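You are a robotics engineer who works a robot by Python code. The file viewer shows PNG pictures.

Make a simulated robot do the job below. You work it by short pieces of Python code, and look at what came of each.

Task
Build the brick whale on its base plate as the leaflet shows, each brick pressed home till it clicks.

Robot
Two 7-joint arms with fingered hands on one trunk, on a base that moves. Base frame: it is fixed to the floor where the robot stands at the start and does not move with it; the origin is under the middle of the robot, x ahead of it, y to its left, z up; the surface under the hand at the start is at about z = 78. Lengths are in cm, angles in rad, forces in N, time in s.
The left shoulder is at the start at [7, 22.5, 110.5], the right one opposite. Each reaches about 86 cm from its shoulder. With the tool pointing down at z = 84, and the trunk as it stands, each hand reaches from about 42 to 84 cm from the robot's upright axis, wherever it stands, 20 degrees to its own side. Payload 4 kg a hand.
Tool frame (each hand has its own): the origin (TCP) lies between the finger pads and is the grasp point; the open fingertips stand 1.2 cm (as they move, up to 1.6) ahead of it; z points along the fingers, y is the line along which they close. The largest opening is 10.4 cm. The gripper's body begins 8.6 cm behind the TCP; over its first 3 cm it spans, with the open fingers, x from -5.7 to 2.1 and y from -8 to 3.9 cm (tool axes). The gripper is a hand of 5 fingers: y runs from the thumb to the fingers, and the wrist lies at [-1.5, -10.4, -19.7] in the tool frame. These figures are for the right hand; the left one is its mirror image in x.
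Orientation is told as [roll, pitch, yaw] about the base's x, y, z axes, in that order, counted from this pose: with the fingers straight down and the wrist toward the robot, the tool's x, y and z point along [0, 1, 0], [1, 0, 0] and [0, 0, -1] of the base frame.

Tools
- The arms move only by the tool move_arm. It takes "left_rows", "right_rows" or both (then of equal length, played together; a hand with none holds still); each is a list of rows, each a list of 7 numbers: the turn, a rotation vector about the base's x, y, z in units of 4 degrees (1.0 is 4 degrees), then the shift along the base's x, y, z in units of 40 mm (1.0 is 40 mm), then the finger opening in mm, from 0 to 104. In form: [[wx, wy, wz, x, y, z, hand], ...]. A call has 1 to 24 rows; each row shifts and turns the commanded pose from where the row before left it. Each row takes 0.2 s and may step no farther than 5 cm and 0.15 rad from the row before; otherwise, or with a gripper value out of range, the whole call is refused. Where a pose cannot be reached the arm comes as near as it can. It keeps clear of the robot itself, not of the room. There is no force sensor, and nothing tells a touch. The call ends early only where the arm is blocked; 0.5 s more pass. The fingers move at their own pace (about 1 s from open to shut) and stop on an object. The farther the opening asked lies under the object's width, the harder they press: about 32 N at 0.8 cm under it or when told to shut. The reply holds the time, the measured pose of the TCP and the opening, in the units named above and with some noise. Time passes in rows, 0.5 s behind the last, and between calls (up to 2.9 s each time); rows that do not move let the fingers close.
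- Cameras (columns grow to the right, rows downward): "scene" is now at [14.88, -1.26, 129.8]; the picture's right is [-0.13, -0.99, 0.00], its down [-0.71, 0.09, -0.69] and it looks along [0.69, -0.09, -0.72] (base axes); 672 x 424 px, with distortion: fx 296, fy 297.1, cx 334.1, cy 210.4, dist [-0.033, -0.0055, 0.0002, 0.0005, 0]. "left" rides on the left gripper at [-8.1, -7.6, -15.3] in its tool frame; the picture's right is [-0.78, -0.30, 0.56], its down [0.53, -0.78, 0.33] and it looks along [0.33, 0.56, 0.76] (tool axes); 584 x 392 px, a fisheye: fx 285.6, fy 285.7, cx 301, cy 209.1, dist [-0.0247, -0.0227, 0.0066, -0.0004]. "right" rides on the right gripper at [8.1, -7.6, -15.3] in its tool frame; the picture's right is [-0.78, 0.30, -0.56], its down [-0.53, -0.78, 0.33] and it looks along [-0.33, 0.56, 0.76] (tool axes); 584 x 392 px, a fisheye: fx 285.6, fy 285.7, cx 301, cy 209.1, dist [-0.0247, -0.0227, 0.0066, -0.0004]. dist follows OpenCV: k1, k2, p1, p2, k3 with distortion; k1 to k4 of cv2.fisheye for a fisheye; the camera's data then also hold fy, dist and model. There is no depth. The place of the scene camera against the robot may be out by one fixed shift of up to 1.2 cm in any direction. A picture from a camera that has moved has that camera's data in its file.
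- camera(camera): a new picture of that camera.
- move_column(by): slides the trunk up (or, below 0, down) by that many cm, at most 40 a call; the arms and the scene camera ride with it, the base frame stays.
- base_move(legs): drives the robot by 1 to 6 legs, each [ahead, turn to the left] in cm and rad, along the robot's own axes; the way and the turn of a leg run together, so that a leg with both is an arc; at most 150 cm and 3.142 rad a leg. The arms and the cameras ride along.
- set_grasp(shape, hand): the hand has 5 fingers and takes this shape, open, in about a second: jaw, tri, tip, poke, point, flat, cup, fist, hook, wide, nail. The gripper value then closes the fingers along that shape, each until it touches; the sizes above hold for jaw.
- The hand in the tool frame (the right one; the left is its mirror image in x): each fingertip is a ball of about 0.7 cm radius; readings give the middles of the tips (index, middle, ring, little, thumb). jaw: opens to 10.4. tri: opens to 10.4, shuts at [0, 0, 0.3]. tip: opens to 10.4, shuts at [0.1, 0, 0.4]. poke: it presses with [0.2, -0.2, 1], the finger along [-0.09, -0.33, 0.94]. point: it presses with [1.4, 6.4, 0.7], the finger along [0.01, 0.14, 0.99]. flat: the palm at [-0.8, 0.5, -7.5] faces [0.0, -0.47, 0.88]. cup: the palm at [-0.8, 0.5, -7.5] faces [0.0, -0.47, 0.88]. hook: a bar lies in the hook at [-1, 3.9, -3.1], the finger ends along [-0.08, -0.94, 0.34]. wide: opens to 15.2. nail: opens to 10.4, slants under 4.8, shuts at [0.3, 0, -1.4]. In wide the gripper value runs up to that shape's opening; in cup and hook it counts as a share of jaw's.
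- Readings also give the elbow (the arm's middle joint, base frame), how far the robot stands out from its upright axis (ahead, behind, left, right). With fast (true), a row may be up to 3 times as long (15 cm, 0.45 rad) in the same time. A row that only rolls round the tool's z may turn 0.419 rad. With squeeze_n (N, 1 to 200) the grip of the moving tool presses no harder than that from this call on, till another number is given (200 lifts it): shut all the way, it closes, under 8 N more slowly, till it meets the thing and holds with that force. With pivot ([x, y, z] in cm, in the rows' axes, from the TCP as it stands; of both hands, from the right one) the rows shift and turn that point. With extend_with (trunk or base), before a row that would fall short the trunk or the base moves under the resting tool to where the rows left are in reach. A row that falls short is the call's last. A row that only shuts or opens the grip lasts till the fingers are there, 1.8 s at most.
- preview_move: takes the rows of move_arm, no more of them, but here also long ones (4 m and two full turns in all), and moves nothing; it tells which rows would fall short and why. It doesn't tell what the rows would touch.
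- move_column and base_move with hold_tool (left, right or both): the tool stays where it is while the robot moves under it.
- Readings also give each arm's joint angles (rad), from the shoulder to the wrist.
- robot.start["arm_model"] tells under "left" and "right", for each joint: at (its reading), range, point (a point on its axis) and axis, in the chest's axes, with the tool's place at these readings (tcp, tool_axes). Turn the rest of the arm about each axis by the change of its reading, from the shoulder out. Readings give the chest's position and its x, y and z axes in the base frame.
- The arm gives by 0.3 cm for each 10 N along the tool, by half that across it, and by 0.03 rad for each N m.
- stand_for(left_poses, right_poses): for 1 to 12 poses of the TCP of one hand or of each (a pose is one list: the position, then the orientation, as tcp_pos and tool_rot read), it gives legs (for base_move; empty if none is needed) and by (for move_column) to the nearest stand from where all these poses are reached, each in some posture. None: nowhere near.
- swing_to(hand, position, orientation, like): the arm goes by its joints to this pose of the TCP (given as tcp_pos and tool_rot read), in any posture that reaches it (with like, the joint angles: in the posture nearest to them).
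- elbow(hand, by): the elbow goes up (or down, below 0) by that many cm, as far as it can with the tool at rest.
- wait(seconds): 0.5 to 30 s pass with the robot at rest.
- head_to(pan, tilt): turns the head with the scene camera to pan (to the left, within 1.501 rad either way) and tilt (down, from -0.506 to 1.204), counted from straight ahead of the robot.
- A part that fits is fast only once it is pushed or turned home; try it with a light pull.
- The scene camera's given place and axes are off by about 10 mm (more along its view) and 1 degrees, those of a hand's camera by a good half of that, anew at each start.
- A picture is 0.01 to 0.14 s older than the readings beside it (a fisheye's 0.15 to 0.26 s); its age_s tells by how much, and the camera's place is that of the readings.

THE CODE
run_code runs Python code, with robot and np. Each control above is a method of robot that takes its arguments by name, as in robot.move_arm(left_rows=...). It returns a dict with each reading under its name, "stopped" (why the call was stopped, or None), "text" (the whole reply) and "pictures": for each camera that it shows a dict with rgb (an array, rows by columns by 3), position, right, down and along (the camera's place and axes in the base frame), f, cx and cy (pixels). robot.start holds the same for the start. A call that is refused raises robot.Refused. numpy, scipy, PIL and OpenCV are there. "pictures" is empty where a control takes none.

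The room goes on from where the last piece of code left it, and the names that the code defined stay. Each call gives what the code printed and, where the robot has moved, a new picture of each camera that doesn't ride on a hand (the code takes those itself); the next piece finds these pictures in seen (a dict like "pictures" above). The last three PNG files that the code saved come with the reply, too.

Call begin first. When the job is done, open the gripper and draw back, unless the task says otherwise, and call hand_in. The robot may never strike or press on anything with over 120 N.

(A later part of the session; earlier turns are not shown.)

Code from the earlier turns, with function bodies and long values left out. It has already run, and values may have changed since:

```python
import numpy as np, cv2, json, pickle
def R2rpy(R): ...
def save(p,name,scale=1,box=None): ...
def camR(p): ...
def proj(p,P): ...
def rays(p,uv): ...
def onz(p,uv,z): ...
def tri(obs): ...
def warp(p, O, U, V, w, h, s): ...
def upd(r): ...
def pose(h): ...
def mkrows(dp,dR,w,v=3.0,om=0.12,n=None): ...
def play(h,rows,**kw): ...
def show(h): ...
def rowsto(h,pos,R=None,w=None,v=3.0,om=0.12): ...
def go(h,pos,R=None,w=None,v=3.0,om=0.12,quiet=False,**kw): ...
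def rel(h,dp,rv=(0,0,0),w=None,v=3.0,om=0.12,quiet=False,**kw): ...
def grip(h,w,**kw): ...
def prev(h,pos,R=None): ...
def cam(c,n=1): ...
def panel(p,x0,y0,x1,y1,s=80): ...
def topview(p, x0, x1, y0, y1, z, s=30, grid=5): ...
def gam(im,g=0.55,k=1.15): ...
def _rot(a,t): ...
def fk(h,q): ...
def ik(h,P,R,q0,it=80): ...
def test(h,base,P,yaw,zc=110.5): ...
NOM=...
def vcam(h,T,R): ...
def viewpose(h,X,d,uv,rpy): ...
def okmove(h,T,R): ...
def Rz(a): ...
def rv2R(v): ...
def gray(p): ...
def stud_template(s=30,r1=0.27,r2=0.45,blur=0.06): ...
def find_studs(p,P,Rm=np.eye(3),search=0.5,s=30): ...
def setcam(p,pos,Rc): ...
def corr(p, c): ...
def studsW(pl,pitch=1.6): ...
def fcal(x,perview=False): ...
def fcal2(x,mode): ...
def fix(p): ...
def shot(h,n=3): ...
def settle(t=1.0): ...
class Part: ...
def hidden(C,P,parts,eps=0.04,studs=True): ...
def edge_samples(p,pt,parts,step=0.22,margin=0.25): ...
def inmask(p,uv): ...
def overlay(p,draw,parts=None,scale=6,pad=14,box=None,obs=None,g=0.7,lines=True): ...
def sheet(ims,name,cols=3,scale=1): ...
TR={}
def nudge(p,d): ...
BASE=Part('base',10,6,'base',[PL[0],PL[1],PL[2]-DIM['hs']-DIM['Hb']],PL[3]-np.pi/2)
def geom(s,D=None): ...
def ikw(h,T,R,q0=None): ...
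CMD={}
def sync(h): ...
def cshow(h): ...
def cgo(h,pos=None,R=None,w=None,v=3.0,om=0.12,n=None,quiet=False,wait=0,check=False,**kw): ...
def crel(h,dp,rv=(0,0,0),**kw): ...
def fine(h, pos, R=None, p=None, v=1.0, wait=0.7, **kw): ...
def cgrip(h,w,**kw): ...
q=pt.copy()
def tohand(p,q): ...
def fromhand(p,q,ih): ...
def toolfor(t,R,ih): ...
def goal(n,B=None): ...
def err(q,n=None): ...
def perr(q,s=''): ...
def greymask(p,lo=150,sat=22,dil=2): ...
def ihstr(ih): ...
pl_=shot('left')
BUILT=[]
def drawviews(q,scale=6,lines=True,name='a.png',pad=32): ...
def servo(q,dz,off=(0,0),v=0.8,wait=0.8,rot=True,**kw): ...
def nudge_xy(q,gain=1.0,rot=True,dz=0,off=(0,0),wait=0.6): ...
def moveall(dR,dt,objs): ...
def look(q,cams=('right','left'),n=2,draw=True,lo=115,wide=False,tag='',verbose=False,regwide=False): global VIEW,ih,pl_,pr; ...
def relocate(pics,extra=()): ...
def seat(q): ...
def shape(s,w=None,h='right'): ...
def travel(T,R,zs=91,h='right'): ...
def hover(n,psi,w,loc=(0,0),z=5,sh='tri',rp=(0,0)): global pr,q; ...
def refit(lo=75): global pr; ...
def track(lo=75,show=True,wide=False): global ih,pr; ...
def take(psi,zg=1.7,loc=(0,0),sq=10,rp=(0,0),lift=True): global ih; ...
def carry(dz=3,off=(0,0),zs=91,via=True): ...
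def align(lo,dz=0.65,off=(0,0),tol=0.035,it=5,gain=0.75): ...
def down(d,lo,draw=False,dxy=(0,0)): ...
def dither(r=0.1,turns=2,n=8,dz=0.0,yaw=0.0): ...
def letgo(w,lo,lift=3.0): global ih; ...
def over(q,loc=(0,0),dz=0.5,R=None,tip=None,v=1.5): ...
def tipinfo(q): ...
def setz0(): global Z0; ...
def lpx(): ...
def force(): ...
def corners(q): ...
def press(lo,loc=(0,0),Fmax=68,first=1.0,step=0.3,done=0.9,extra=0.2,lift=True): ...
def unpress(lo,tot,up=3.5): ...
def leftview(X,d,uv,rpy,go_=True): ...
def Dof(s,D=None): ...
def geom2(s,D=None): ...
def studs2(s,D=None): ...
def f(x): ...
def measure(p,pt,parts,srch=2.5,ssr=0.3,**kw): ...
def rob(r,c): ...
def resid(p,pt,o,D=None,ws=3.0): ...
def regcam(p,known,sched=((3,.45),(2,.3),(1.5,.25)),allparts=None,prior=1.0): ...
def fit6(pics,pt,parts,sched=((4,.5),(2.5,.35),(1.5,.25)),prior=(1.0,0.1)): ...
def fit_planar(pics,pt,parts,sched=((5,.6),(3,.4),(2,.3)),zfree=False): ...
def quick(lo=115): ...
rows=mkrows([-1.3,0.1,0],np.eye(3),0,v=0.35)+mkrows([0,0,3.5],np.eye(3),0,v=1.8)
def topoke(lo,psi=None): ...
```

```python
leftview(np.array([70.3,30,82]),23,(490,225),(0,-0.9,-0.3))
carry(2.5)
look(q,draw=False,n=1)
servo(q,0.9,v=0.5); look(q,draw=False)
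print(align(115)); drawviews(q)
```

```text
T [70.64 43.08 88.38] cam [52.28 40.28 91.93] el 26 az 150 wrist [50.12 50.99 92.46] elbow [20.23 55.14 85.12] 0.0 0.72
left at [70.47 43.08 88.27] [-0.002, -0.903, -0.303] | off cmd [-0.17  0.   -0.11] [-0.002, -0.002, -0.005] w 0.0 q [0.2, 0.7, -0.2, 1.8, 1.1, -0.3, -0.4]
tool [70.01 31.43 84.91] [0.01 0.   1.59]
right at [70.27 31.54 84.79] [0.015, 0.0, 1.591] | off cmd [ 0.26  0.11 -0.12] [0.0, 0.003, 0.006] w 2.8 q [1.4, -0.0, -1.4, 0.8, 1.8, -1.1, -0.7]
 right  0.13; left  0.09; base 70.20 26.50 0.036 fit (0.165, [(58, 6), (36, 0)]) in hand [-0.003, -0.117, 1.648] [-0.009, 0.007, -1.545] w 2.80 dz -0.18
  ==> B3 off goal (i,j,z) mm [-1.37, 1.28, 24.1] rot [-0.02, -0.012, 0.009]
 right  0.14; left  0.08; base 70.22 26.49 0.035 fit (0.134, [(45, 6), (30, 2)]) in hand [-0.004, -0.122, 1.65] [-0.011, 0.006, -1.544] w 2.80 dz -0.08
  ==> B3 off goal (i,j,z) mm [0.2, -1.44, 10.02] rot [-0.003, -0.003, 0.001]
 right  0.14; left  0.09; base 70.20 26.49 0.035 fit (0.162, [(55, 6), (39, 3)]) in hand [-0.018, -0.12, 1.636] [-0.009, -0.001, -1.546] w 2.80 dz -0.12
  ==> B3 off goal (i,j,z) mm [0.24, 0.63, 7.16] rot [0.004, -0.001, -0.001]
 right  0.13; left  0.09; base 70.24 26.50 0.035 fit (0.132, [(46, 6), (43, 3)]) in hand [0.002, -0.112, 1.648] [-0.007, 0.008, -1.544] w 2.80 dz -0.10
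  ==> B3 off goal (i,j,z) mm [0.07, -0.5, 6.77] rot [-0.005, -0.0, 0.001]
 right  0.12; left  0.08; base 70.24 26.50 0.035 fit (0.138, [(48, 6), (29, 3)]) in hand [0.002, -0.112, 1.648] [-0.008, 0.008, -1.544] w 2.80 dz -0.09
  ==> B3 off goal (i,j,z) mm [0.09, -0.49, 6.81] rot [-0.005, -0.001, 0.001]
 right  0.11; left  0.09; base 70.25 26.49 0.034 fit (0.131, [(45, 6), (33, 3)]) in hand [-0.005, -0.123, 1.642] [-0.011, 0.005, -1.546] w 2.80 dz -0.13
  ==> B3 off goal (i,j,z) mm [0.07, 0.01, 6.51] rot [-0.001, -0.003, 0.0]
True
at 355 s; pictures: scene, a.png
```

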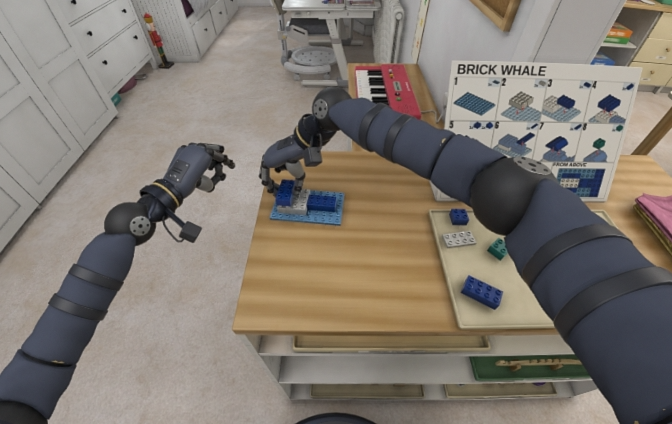

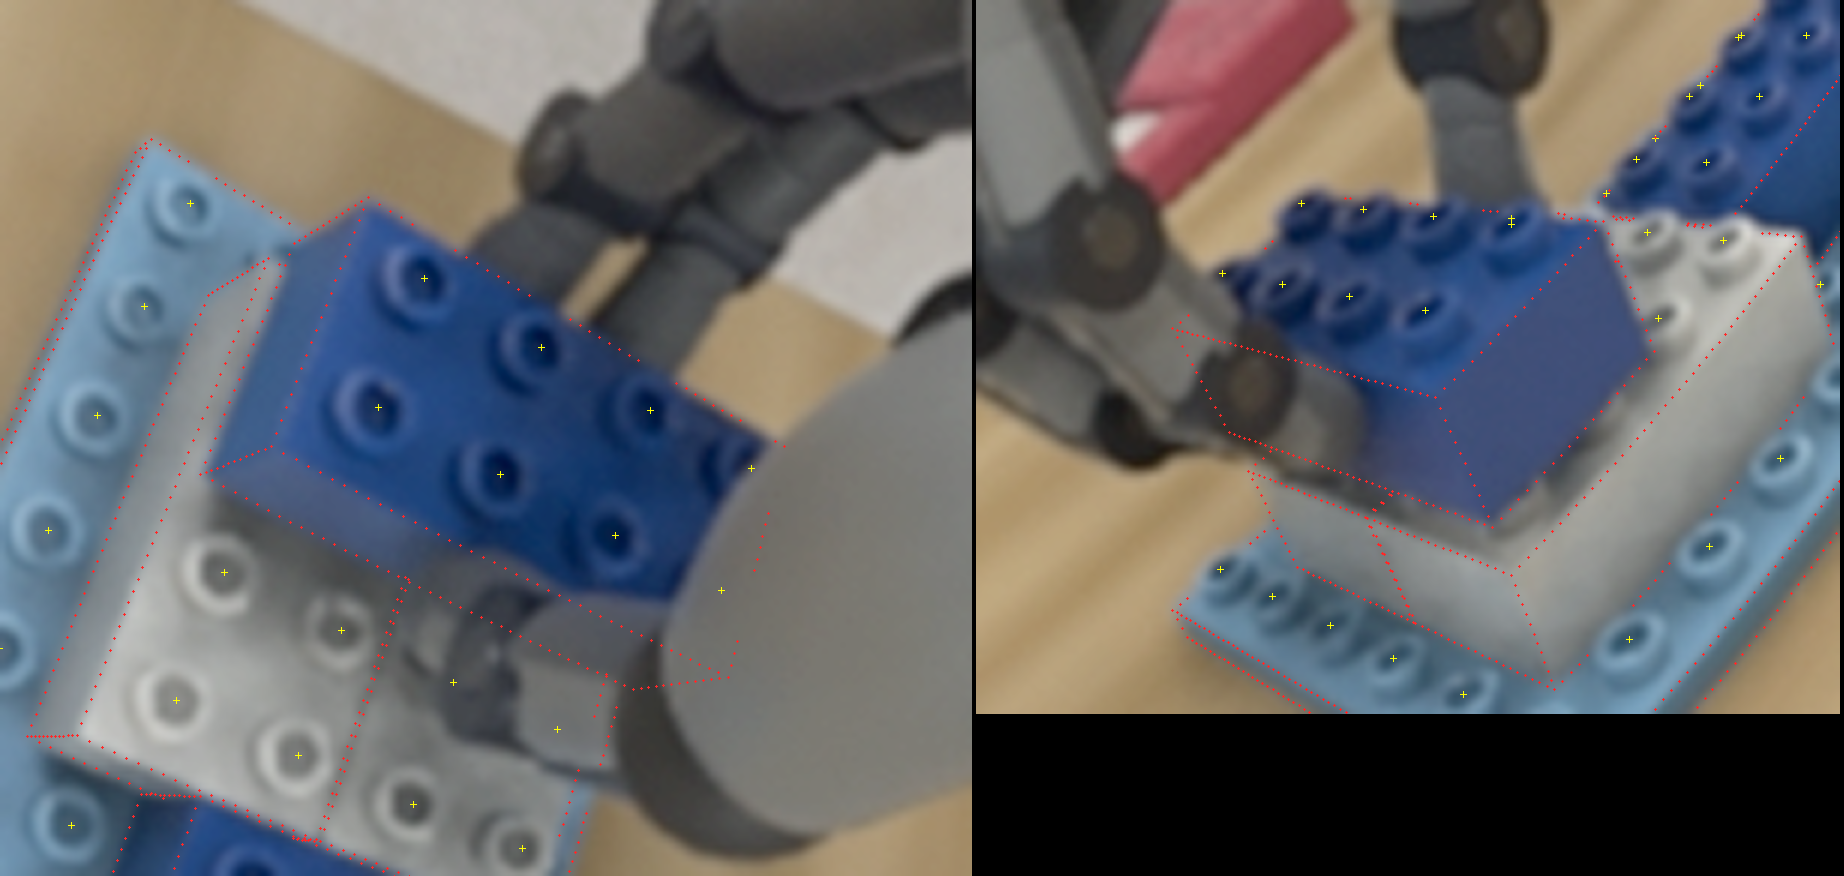

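```python
def catch(lo=115,zin=0.375,r=0.1):
    setz0(); e,_=err(q)
    down(e[2]-0.35+0.08,lo)
    for k in range(3):
        e,_=err(q)
        if e[2]<zin: break
        if force()<2.5: down(0.12,lo); continue
        dither(r); look(q,lo=lo,draw=False)
    drawviews(q); print('force',force())
catch()
```

```text
right  0.15; left  0.08; base 70.22 26.53 0.034 fit (0.125, [(49, 6), (30, 3)]) in hand [0.004, -0.12, 1.638] [-0.009, 0.01, -1.545] w 2.80 dz -0.00
  ==> B3 off goal (i,j,z) mm [0.63, 0.73, 3.97] rot [-0.007, -0.002, -0.0]
 right  0.11; left  0.08; base 70.26 26.54 0.031 fit (0.125, [(49, 6), (32, 4)]) in hand [-0.026, -0.134, 1.618] [-0.008, 0.004, -1.556] w 2.85 dz -0.07
  ==> B3 off goal (i,j,z) mm [0.19, -0.17, 3.47] rot [-0.001, -0.001, -0.006]
force 1.7535804621218176
at 361 s; pictures: scene, a.png
```

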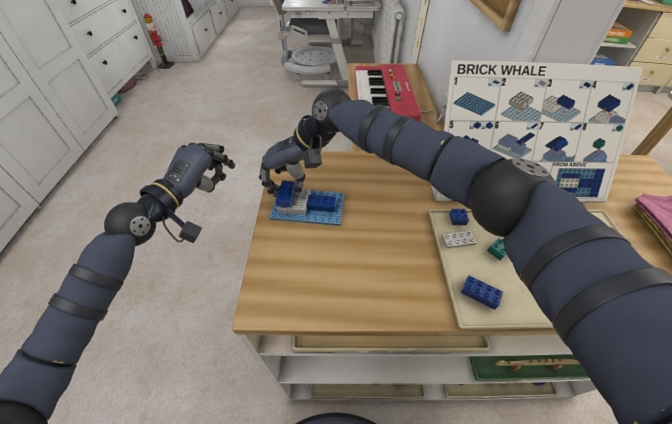

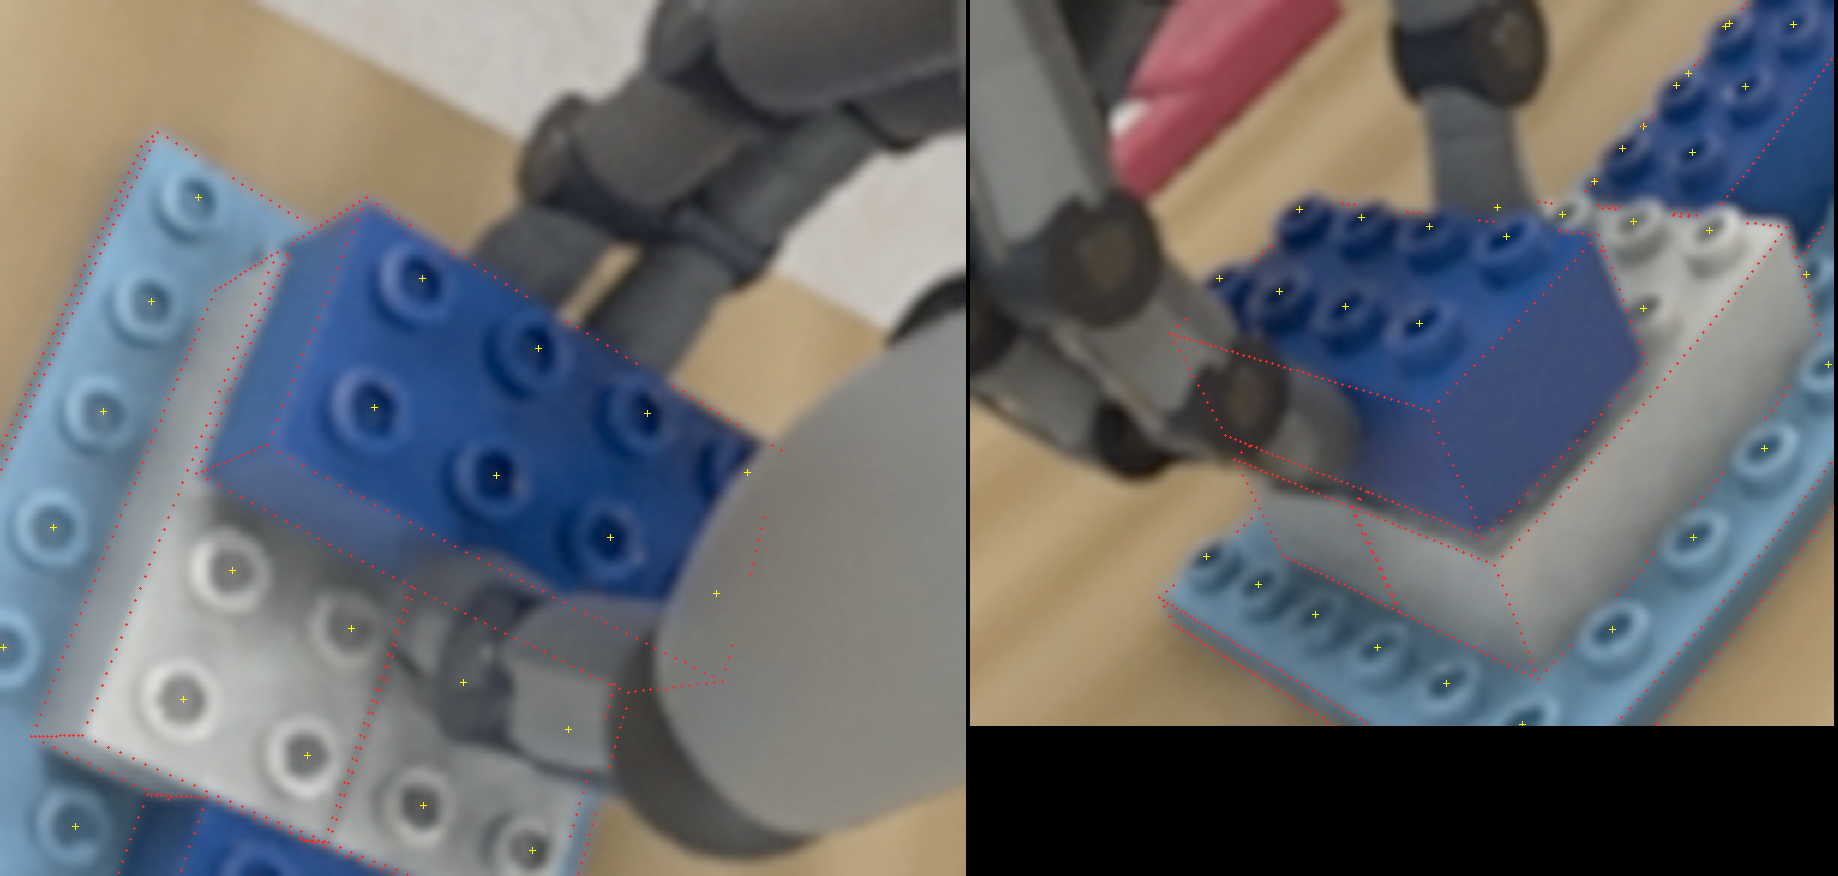

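```python
down(0.45,115)
letgo(52,115); topoke(115)
press(115,lift=False,first=1.2,extra=0)
```

```text
right  0.11; left  0.09; base 70.21 26.60 0.029 fit (0.14, [(45, 6), (44, 4)]) in hand [-0.02, -0.148, 1.556] [-0.011, 0.005, -1.559] w 2.85 dz 0.29
  ==> B3 off goal (i,j,z) mm [0.25, -0.12, 3.19] rot [-0.0, -0.0, -0.008]
[[0.94, 3.27, 0.32], [-0.9, 3.35, 0.4], [-0.15, -3.39, 0.31]]
width 0.0 [[0.25, 0.07, 0.33], [-0.89, -0.39, -4.71], [-2.47, -0.67, -5.52], [-3.75, -0.94, -6.21], [0.69, -0.32, -4.11]]
 right  0.11; left  0.10; base 70.29 26.61 0.027 fit (0.135, [(74, 7), (69, 5)]) dz -0.13
  ==> B3 off goal (i,j,z) mm [0.14, 0.09, 3.14] rot [-0.0, -0.003, -0.0]
 right  0.11; left  0.08; base 70.27 26.60 0.027 fit (0.139, [(65, 6), (75, 4)]) dz -0.15
  ==> B3 off goal (i,j,z) mm [0.18, 0.19, 3.11] rot [-0.0, -0.005, 0.002]
 right  0.11; left  0.09; base 70.26 26.59 0.028 fit (0.127, [(61, 5), (66, 5)]) dz -0.06
  ==> B3 off goal (i,j,z) mm [0.31, 0.17, 3.09] rot [0.001, -0.01, -0.002]
   tip in part [-0.03  0.12  1.04] tip [0.25, 0.07, 0.33] force ~0 N
 right  0.09; left  0.08; base 70.28 26.61 0.027 fit (0.16, [(64, 5), (72, 5)]) dz 0.56
  ==> B3 off goal (i,j,z) mm [0.25, 0.03, 2.9] rot [0.004, -0.03, 0.0]
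   tip in part [-0.24  0.12  0.63] tip [0.28, -0.24, 0.18] force ~21 N
 right  0.10; left  0.09; base 70.26 26.61 0.028 fit (0.21, [(64, 5), (63, 6)]) dz 0.79
  ==> B3 off goal (i,j,z) mm [0.16, -0.01, 1.97] rot [-0.002, -0.106, 0.004]
   tip in part [-0.17  0.02  0.55] tip [0.23, -0.05, 0.3] force ~28 N
 right  0.10; left  0.09; base 70.27 26.68 0.027 fit (0.205, [(60, 5), (61, 6)]) dz 1.05
  ==> B3 off goal (i,j,z) mm [0.36, 0.25, 1.82] rot [0.001, -0.119, 0.003]
   tip in part [-0.15  0.03  0.52] tip [0.23, -0.05, 0.3] force ~37 N
 right  0.09; left  0.08; base 70.33 26.62 0.028 fit (0.17, [(60, 5), (55, 6)]) dz 1.29
  ==> B3 off goal (i,j,z) mm [0.39, 0.3, 0.79] rot [0.01, -0.066, 0.003]
   tip in part [ 0.   -0.07  0.64] tip [0.12, 0.0, 0.21] force ~45 N
 right  0.11; left  0.08; base 70.24 26.59 0.029 fit (0.143, [(61, 5), (54, 6)]) dz 1.53
  ==> B3 off goal (i,j,z) mm [0.36, 0.12, 0.55] rot [0.004, -0.06, 0.002]
   tip in part [-0.15 -0.    0.47] tip [0.16, -0.06, 0.35] force ~53 N
 right  0.13; left  0.08; base 70.21 26.59 0.028 fit (0.153, [(58, 5), (56, 5)]) dz 1.81
  ==> B3 off goal (i,j,z) mm [0.25, 0.09, -0.14] rot [0.004, -0.01, -0.003]
   tip in part [ 0.1  -0.    0.64] tip [0.15, 0.05, 0.22] force ~62 N
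at 384 s; pictures: scene, a.png, b.png
```

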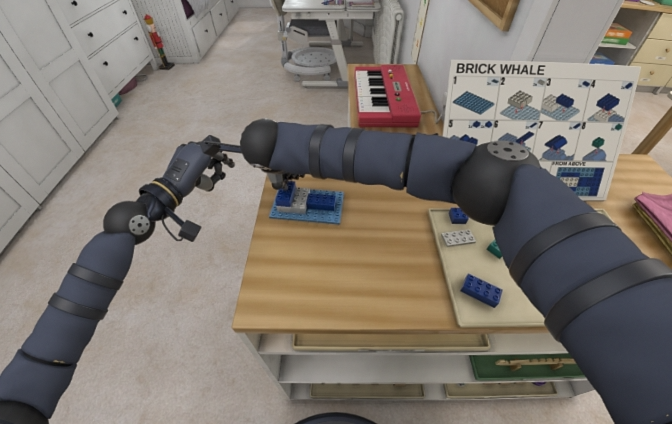

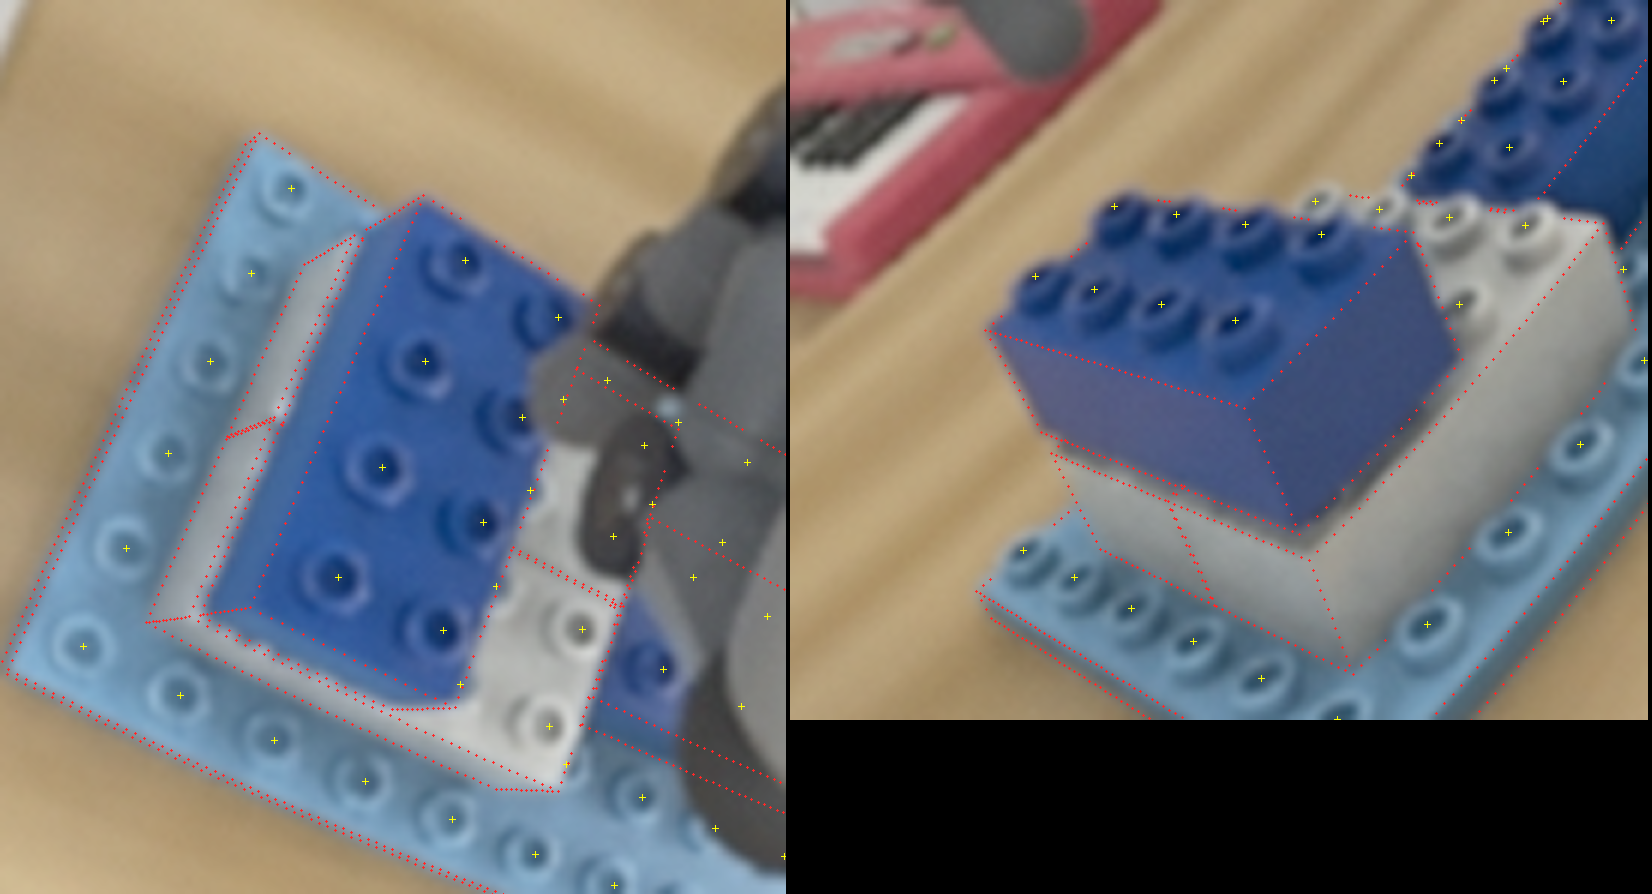

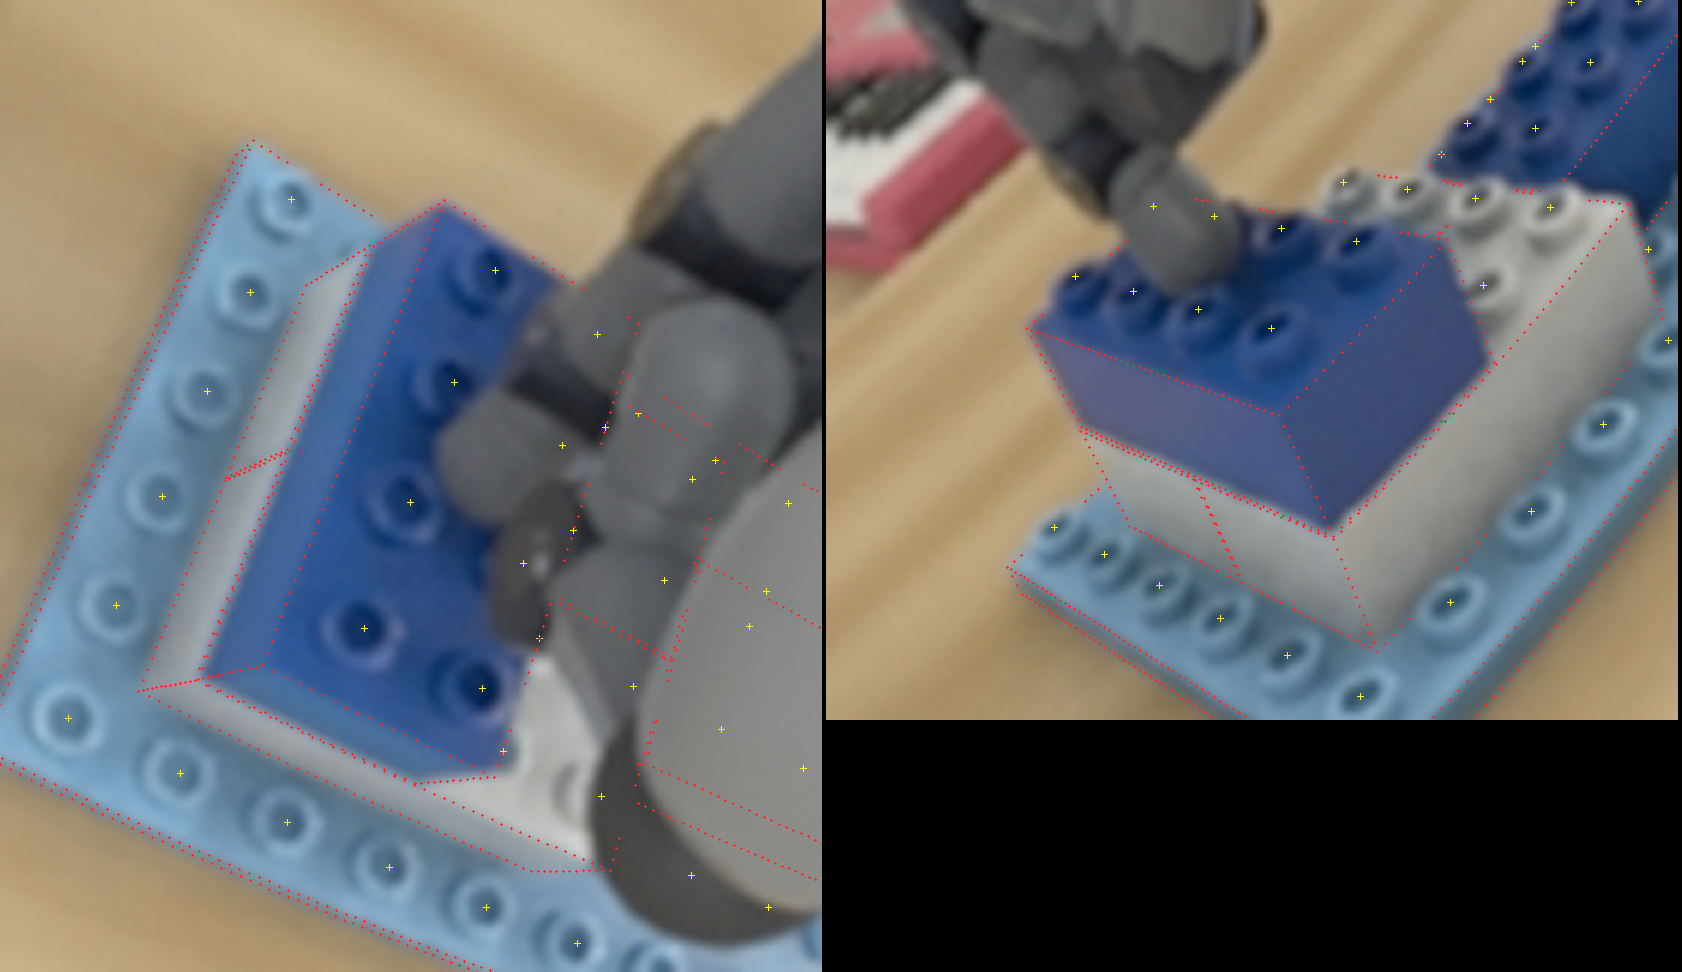

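```python
unpress(115,2.7); save(pl_,'b.png',1.5)
```

```text
relocated [-0.012, 70.757, 26.489]
 right  0.13; left  0.07; base 70.87 26.47 -0.003 fit (0.15, [(72, 8), (70, 5)]) dz -0.17
  ==> B3 off goal (i,j,z) mm [0.12, 0.24, -0.1] rot [0.008, -0.001, -0.0]
stud heights mm [-0.28 -0.29 -0.15 -0.16 -0.03 -0.04  0.1   0.08]
at 388 s; pictures: scene, a.png, b.png
```

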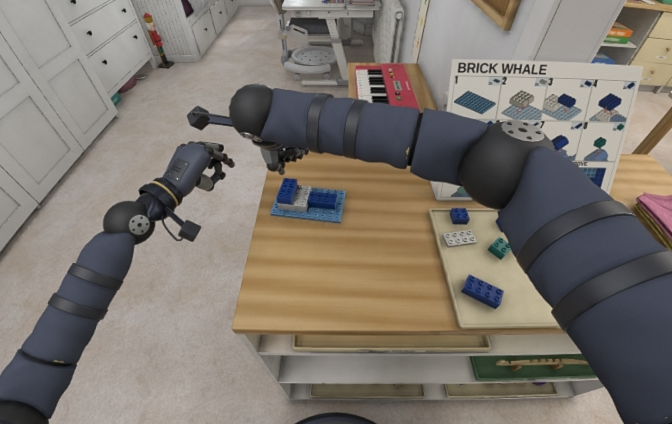

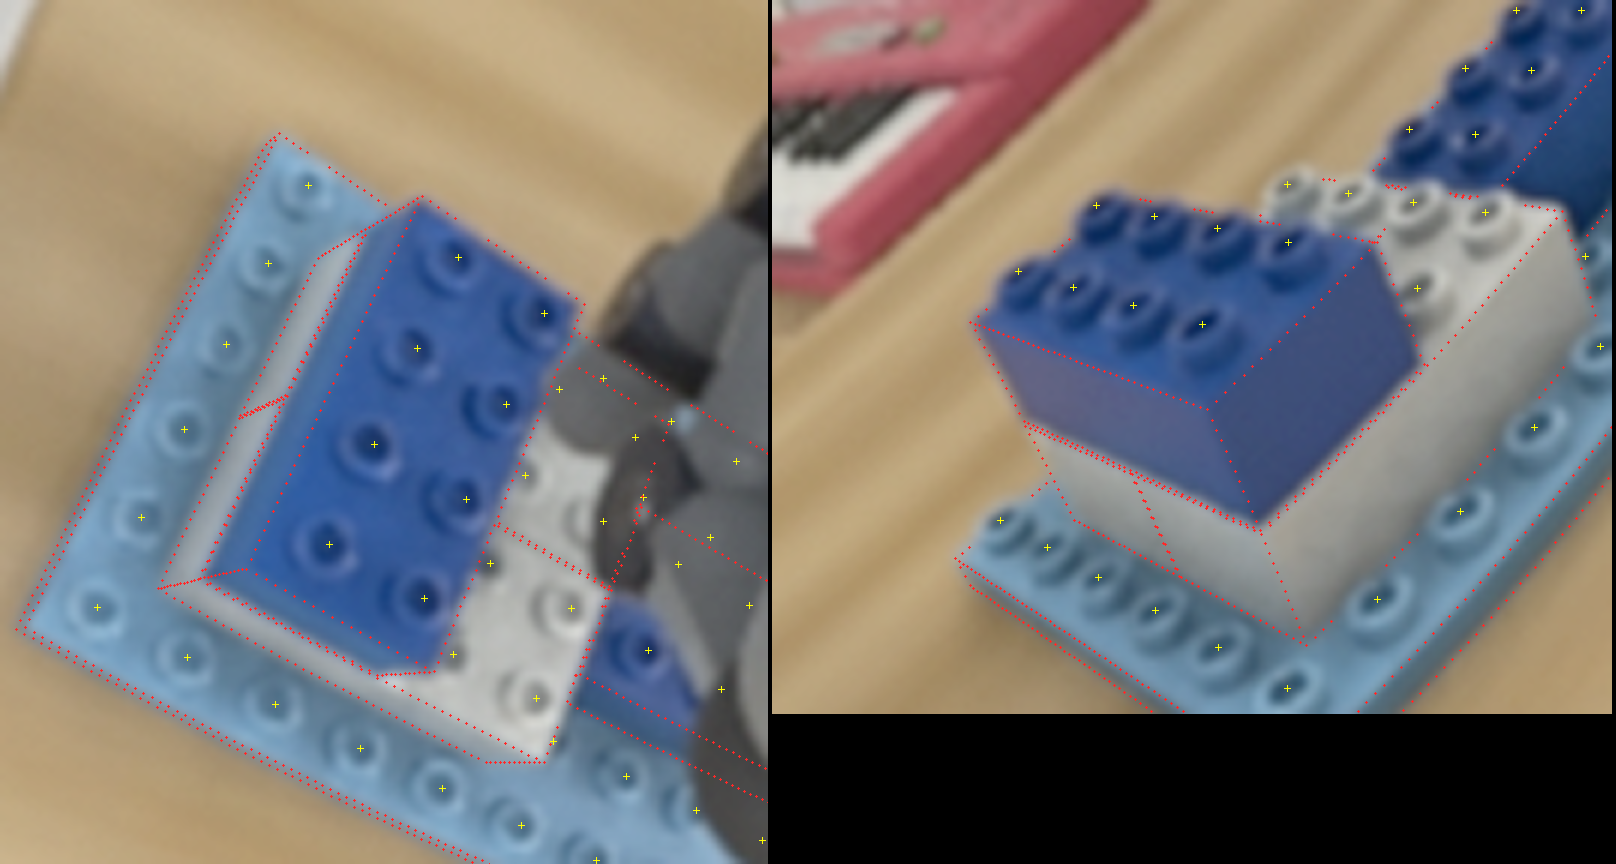

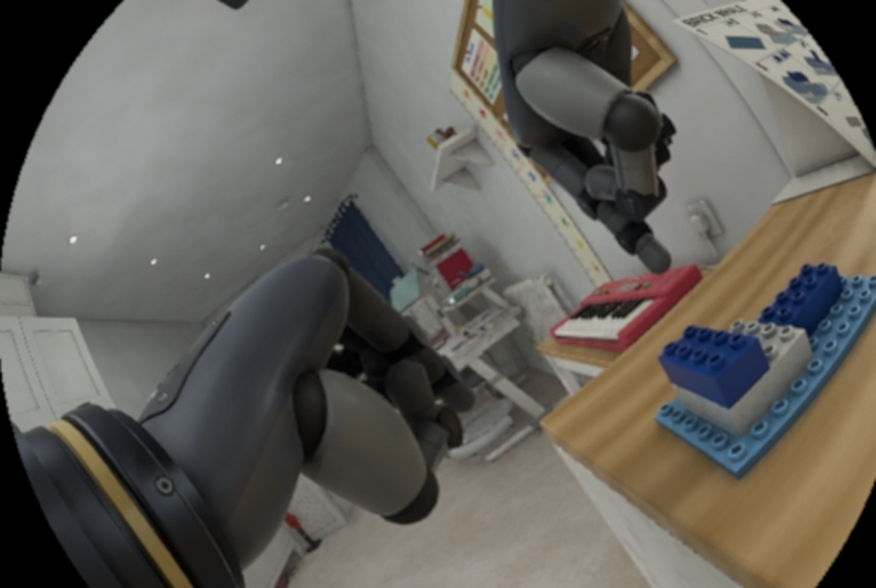

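```python
seat(q); BUILT.append(q)
crel('right',[-4,-8,5],quiet=True)
hover('B1',TR['B1'].yaw()+np.pi,80)
take(q.yaw()+np.pi,zg=1.75)
```

```text
width 8.11 [[0.8, 4.64, 0.44], [-0.95, 4.82, 0.33], [-2.47, -0.67, -5.52], [-3.75, -0.94, -6.21], [-0.04, -4.84, 0.33]]
right at [53.5  -9.32 83.58] [0.005, -0.003, 1.157] | off cmd [0.18 0.08 0.05] [0.005, 0.003, 0.003] w 8.14 q [1.3, 1.5, -1.5, 2.2, 1.6, -0.8, -0.4]
(0.241, 144) B1 t=[53.239 -9.467 78.534] rpy=[0.000 0.000 -1.991] moved [-0.08 -0.07  0.  ]
(0.203, 136) B1 t=[53.335 -9.445 78.534] rpy=[0.000 0.000 -1.986] moved [0.1  0.02 0.  ]
right at [53.35 -9.44 80.29] [-0.006, 0.002, 1.149] | off cmd [ 0.26 -0.06  0.03] [0.002, 0.002, -0.001] w 8.14 q [1.2, 1.5, -1.6, 2.2, 1.5, -0.7, -0.4]
width 5.87 [[0.74, 3.5, 0.37], [-0.86, 3.54, 0.45], [-2.51, -0.68, -5.95], [-3.64, -0.74, -6.6], [0.0, -3.91, 0.29]]
(0.181, [(79, 8)]) in hand [0.01, -0.197, 1.71] [-0.004, -0.009, -3.127] w 5.86 [[0.95, 3.56, 0.45], [-0.86, 3.54, 0.45], [0.0, -3.91, 0.29]] B1 t=[53.156 -9.607 78.552] rpy=[0.003 -0.011 -1.979]
(0.174, [(89, 8)]) in hand [-0.032, -0.141, 1.786] [-0.002, -0.002, -3.123] w 5.86 [[0.95, 3.56, 0.45], [-0.86, 3.54, 0.45], [0.0, -3.91, 0.29]] B1 t=[53.118 -9.381 83.877] rpy=[0.005 -0.004 -1.974]
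at 404 s; pictures: scene, a.png
```

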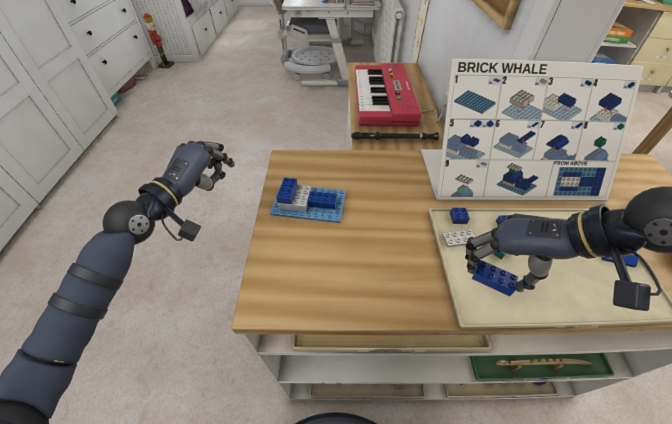

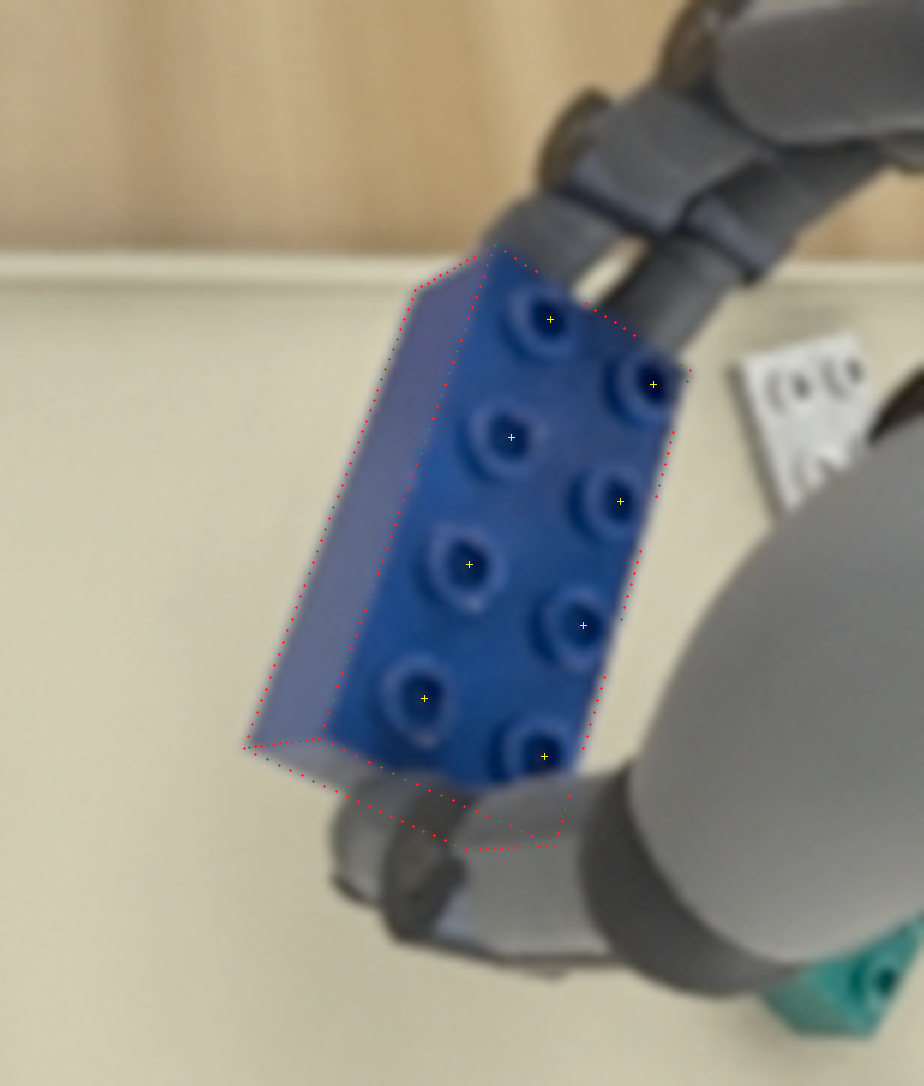

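```python
for yw in(0.0,0.15):
    leftview(np.array([70.8,27,82]),22,(480,225),(0,-0.9,yw),False)
leftview(np.array([70.8,27,82]),22,(485,225),(0,-0.9,0.05))
carry(3.0,(0.3,0))
look(q,n=1); save(pl_,'b.png',1.5)
```

```text
T [67.84 38.73 87.6 ] cam [51.13 30.63 91.15] el 25 az 170 wrist [45.9  40.23 91.67] elbow [18.04 40.51 77.95] 0.0 0.47
T [66.12 38.15 87.6 ] cam [50.81 27.65 91.15] el 25 az 178 wrist [44.2  36.36 91.67] elbow [16.64 36.73 77.36] 0.0 0.4
T [67.38 38.91 87.77] cam [51.1  29.98 91.33] el 25 az 171 wrist [45.4  39.31 91.85] elbow [17.74 39.34 77.72] 0.0 0.44
left at [67.14 38.84 87.56] [-0.009, -0.905, 0.052] | off cmd [-0.24 -0.07 -0.21] [-0.005, -0.005, -0.005] w 0.0 q [0.0, 0.0, 0.0, 2.1, 0.2, -0.6, -0.1]
tool [71.01 27.81 85.45] [-0.   -0.   -0.02]
right at [71.33 27.82 85.38] [0.002, -0.002, -0.019] | off cmd [ 0.32  0.01 -0.07] [0.004, 0.0, 0.002] w 5.81 q [1.4, 0.0, -1.5, 1.2, 0.8, -1.5, 1.4]
 right  0.10; left  0.12; base 70.95 26.42 -0.004 fit (0.134, [(76, 8), (37, 0)]) in hand [-0.004, -0.195, 1.714] [-0.011, -0.001, -3.132] w 5.81 dz -0.16
  ==> B1 off goal (i,j,z) mm [1.9, 0.93, 29.14] rot [0.001, 0.01, -0.006]
at 412 s; pictures: scene, a.png, b.png
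```

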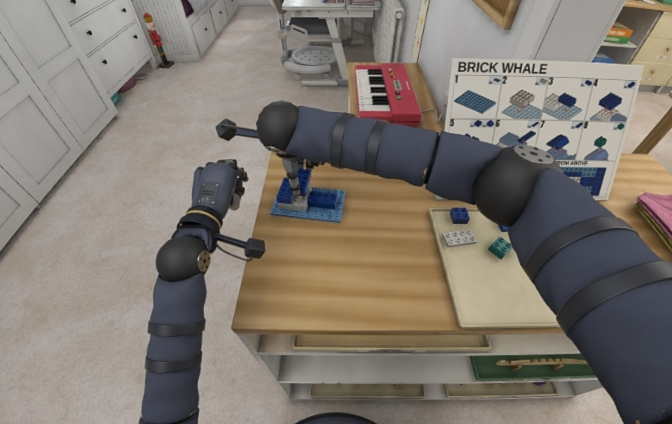

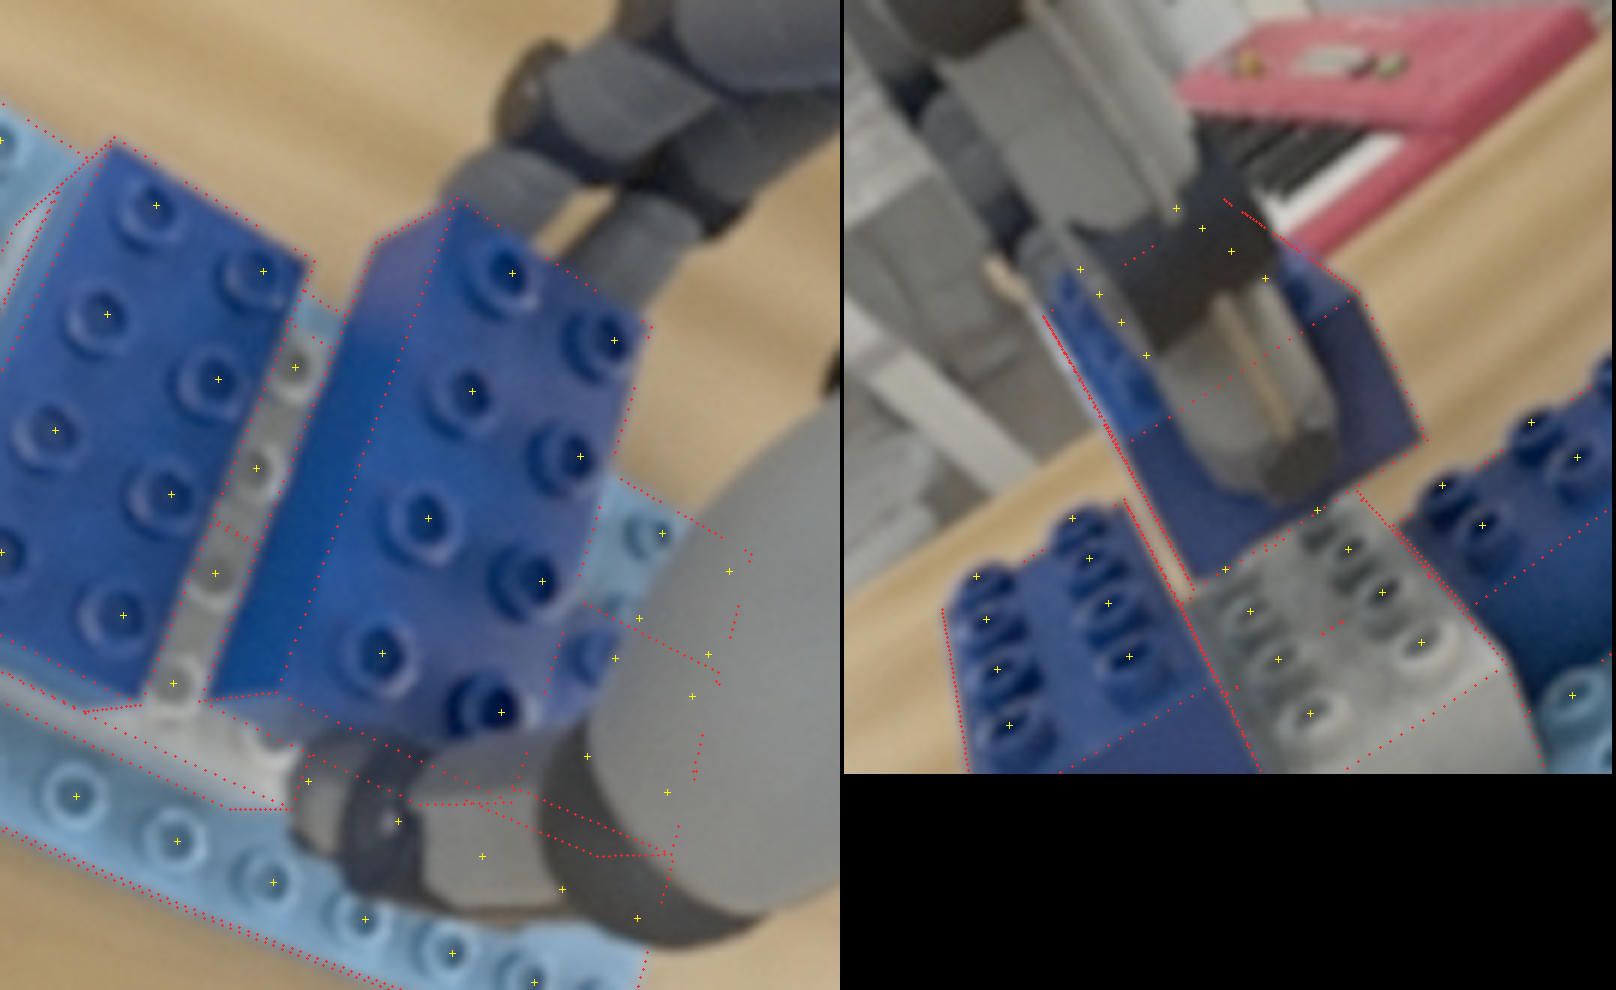

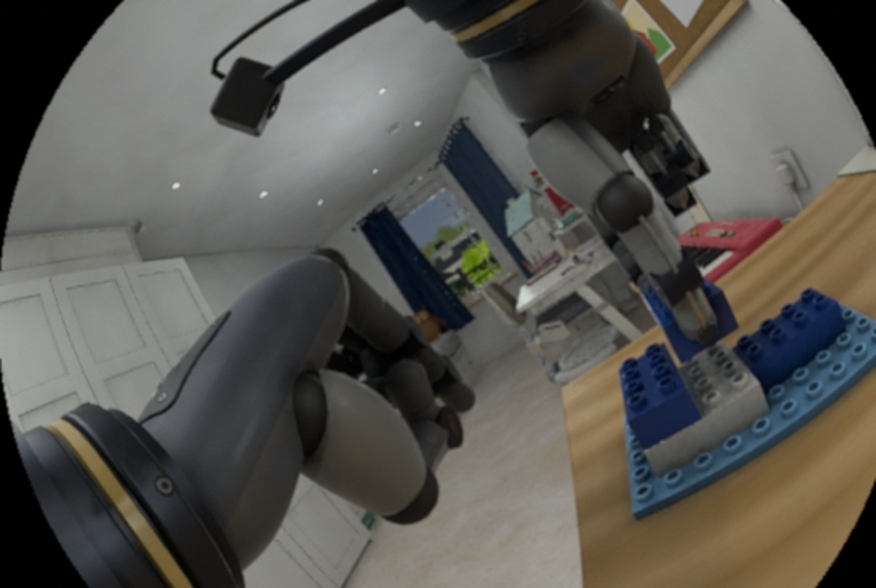

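```python
def clear(Tl,Rl,Tr,Rr):
    # distance of the right camera and right hand points from the left hand's box and wrist
    pts={'cam':Tr+Rr@NOM['right']['t'],'knuckle':Tr+Rr@[0.8,6.5,-5],'knuckle2':Tr+Rr@[-4,6,-7],'tip':Tr+Rr@[0.8,5.5,0.4],'idx':Tr+Rr@[2.4,3,-8]}
    out={}
    for k,P in pts.items():
        l=Rl.T@(P-Tl); d=np.linalg.norm(np.maximum(0,np.maximum(np.array([-2.3,-5.5,-12.9])-l,l-np.array([5.8,4.1,1]))))
        d=min(d,np.linalg.norm(l-[1.5,-10.4,-19.7])-5,np.linalg.norm(l-[1.5,-5,-14])-4.5,np.linalg.norm(l-NOM['left']['t'])-2.5); out[k]=round(float(d),1)
    return out
Tr=CMD['right'][0]-[0,0,3.3]; Rr=CMD['right'][1]
print(clear(*CMD['left'],Tr,Rr))
for d,uv,rpy in[(24,(495,225),(0,-1.0,0.0)),(24,(500,205),(0,-0.95,-0.05)),(25,(500,225),(0,-1.05,-0.1))]:
    leftview(np.array([70.8,27,81.5]),d,uv,rpy,False); print(clear(*viewpose('left',np.array([70.8,27,81.5]),d,uv,rpy),Tr,Rr))
```

```text
{'cam': 1.0, 'knuckle': 11.1, 'knuckle2': 14.5, 'tip': 12.8, 'idx': 7.4}
T [65.88 40.15 88.03] cam [48.89 32.05 89.9 ] el 20 az 167 wrist [43.64 41.65 89.9 ] elbow [15.01 41.1  77.87] 0.0 0.44
{'cam': 3.1, 'knuckle': 13.3, 'knuckle2': 16.4, 'tip': 14.7, 'idx': 9.3}
T [66.79 41.56 87.17] cam [49.54 34.32 89.89] el 20 az 161 wrist [44.78 44.17 90.14] elbow [15.89 44.39 78.72] 0.0 0.49
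{'cam': 4.2, 'knuckle': 13.4, 'knuckle2': 17.0, 'tip': 14.8, 'idx': 9.9}
T [66.19 41.27 88.3 ] cam [48.41 34.91 89.32] el 18 az 161 wrist [44.15 44.99 89.05] elbow [14.66 46.42 79.4 ] 0.0 0.51
{'cam': 4.2, 'knuckle': 14.0, 'knuckle2': 17.2, 'tip': 15.5, 'idx': 10.1}
at 412 s; pictures: none, as the robot has not moved
```

```python
def tabledist(P):
    # how far a point is from the shelf top (solid below z=78.1)
    P=np.atleast_2d(P); u=(P[:,:2]-[41.3,33.0])@np.array([0.991,0.135]); v=(P[:,:2]-[41.3,33.0])@np.array([-0.135,0.991])
    return np.linalg.norm(np.maximum(0,np.c_[-u,v-0.5,P[:,2]-78.1]),axis=1)
def findleft(X,az,el,rights,N=6000,minc=6,seed=0,go_=True):
    rng=np.random.default_rng(seed); C=[]
    box=np.array([(x,y,z) for x in(-2.3,5.8) for y in(-5.5,4.1) for z in(-12.9,-3)]+[(0,0,1)])
    mp=np.array([BASE.W([x,y,z]) for x in(-8,-4,0,4,8) for y in(-4.8,0,4.8) for z in(1,6,10)])
    for k in range(N):
        d=rng.uniform(19,27); uv=(rng.uniform(420,505),rng.uniform(130,270)); rpy=(rng.uniform(-0.5,0.3),rng.uniform(-1.25,-0.55),np.radians(az-165)+rng.uniform(-0.5,0.5))
        T,R=viewpose('left',X,d,uv,rpy); c=T+R@NOM['left']['t']; dd=c-X
        e=np.degrees(np.arcsin(dd[2]/d)); a=np.degrees(np.arctan2(dd[1],dd[0]))%360
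        if abs(e-el)>7 or abs(a-az)>12: continue
        if tabledist(box@R.T+T).min()<3 or tabledist(c)[0]<5.5 or tabledist(T+R@[1.5,-10.4,-19.7])[0]<8.5: continue
        l=(mp-T)@R
        if np.linalg.norm(np.maximum(0,np.maximum(np.array([-2.3,-5.5,-12.9])-l,l-np.array([5.8,4.1,1]))),axis=1).min()<3: continue
        cl=min([min(clear(T,R,*r).values()) for r in rights]+[99])
        if cl<minc: continue
        C.append((d+0.15*abs(e-el)+0.08*abs(a-az)+2*abs(rpy[0]),d,uv,rpy,T,R,e,a,cl))
    C.sort(key=lambda z:z[0])
    for s,d,uv,rpy,T,R,e,a,cl in C[:15]:
        qq,er,mg,pts=ikw('left',T,R)
        if er<0.1 and mg>0.15 and tabledist(np.linspace(pts[3],pts[5],8)).min()>8.5:
            print('d %.1f el %.0f az %.0f clear %.1f'%(d,e,a,cl),'T',T,np.round(rpy,2),np.round(uv),'elbow',pts[3])
            if go_: cgo('left',T,R,check=True,wait=0.8,v=2)
            return T,R
    raise Exception('no pose %d'%len(C))
T,R=findleft(np.array([70.8,27,81.5]),162,20,[(Tr,Rr),(Tr+[0,0,2],Rr)],go_=False)
print(clear(T,R,*CMD['right']),clear(*CMD['left'],*CMD['right']))
```

```text
d 20.6 el 20 az 163 clear 6.5 T [66.5  42.54 80.8 ] [-0.16 -0.69  0.28] [502. 140.] elbow [16.84 39.69 77.69]
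{'cam': 8.9, 'knuckle': 16.2, 'knuckle2': 20.6, 'tip': 14.2, 'idx': 14.4} {'cam': 3.6, 'knuckle': 10.7, 'knuckle2': 14.6, 'tip': 11.3, 'idx': 8.0}
at 412 s; pictures: none, as the robot has not moved
```

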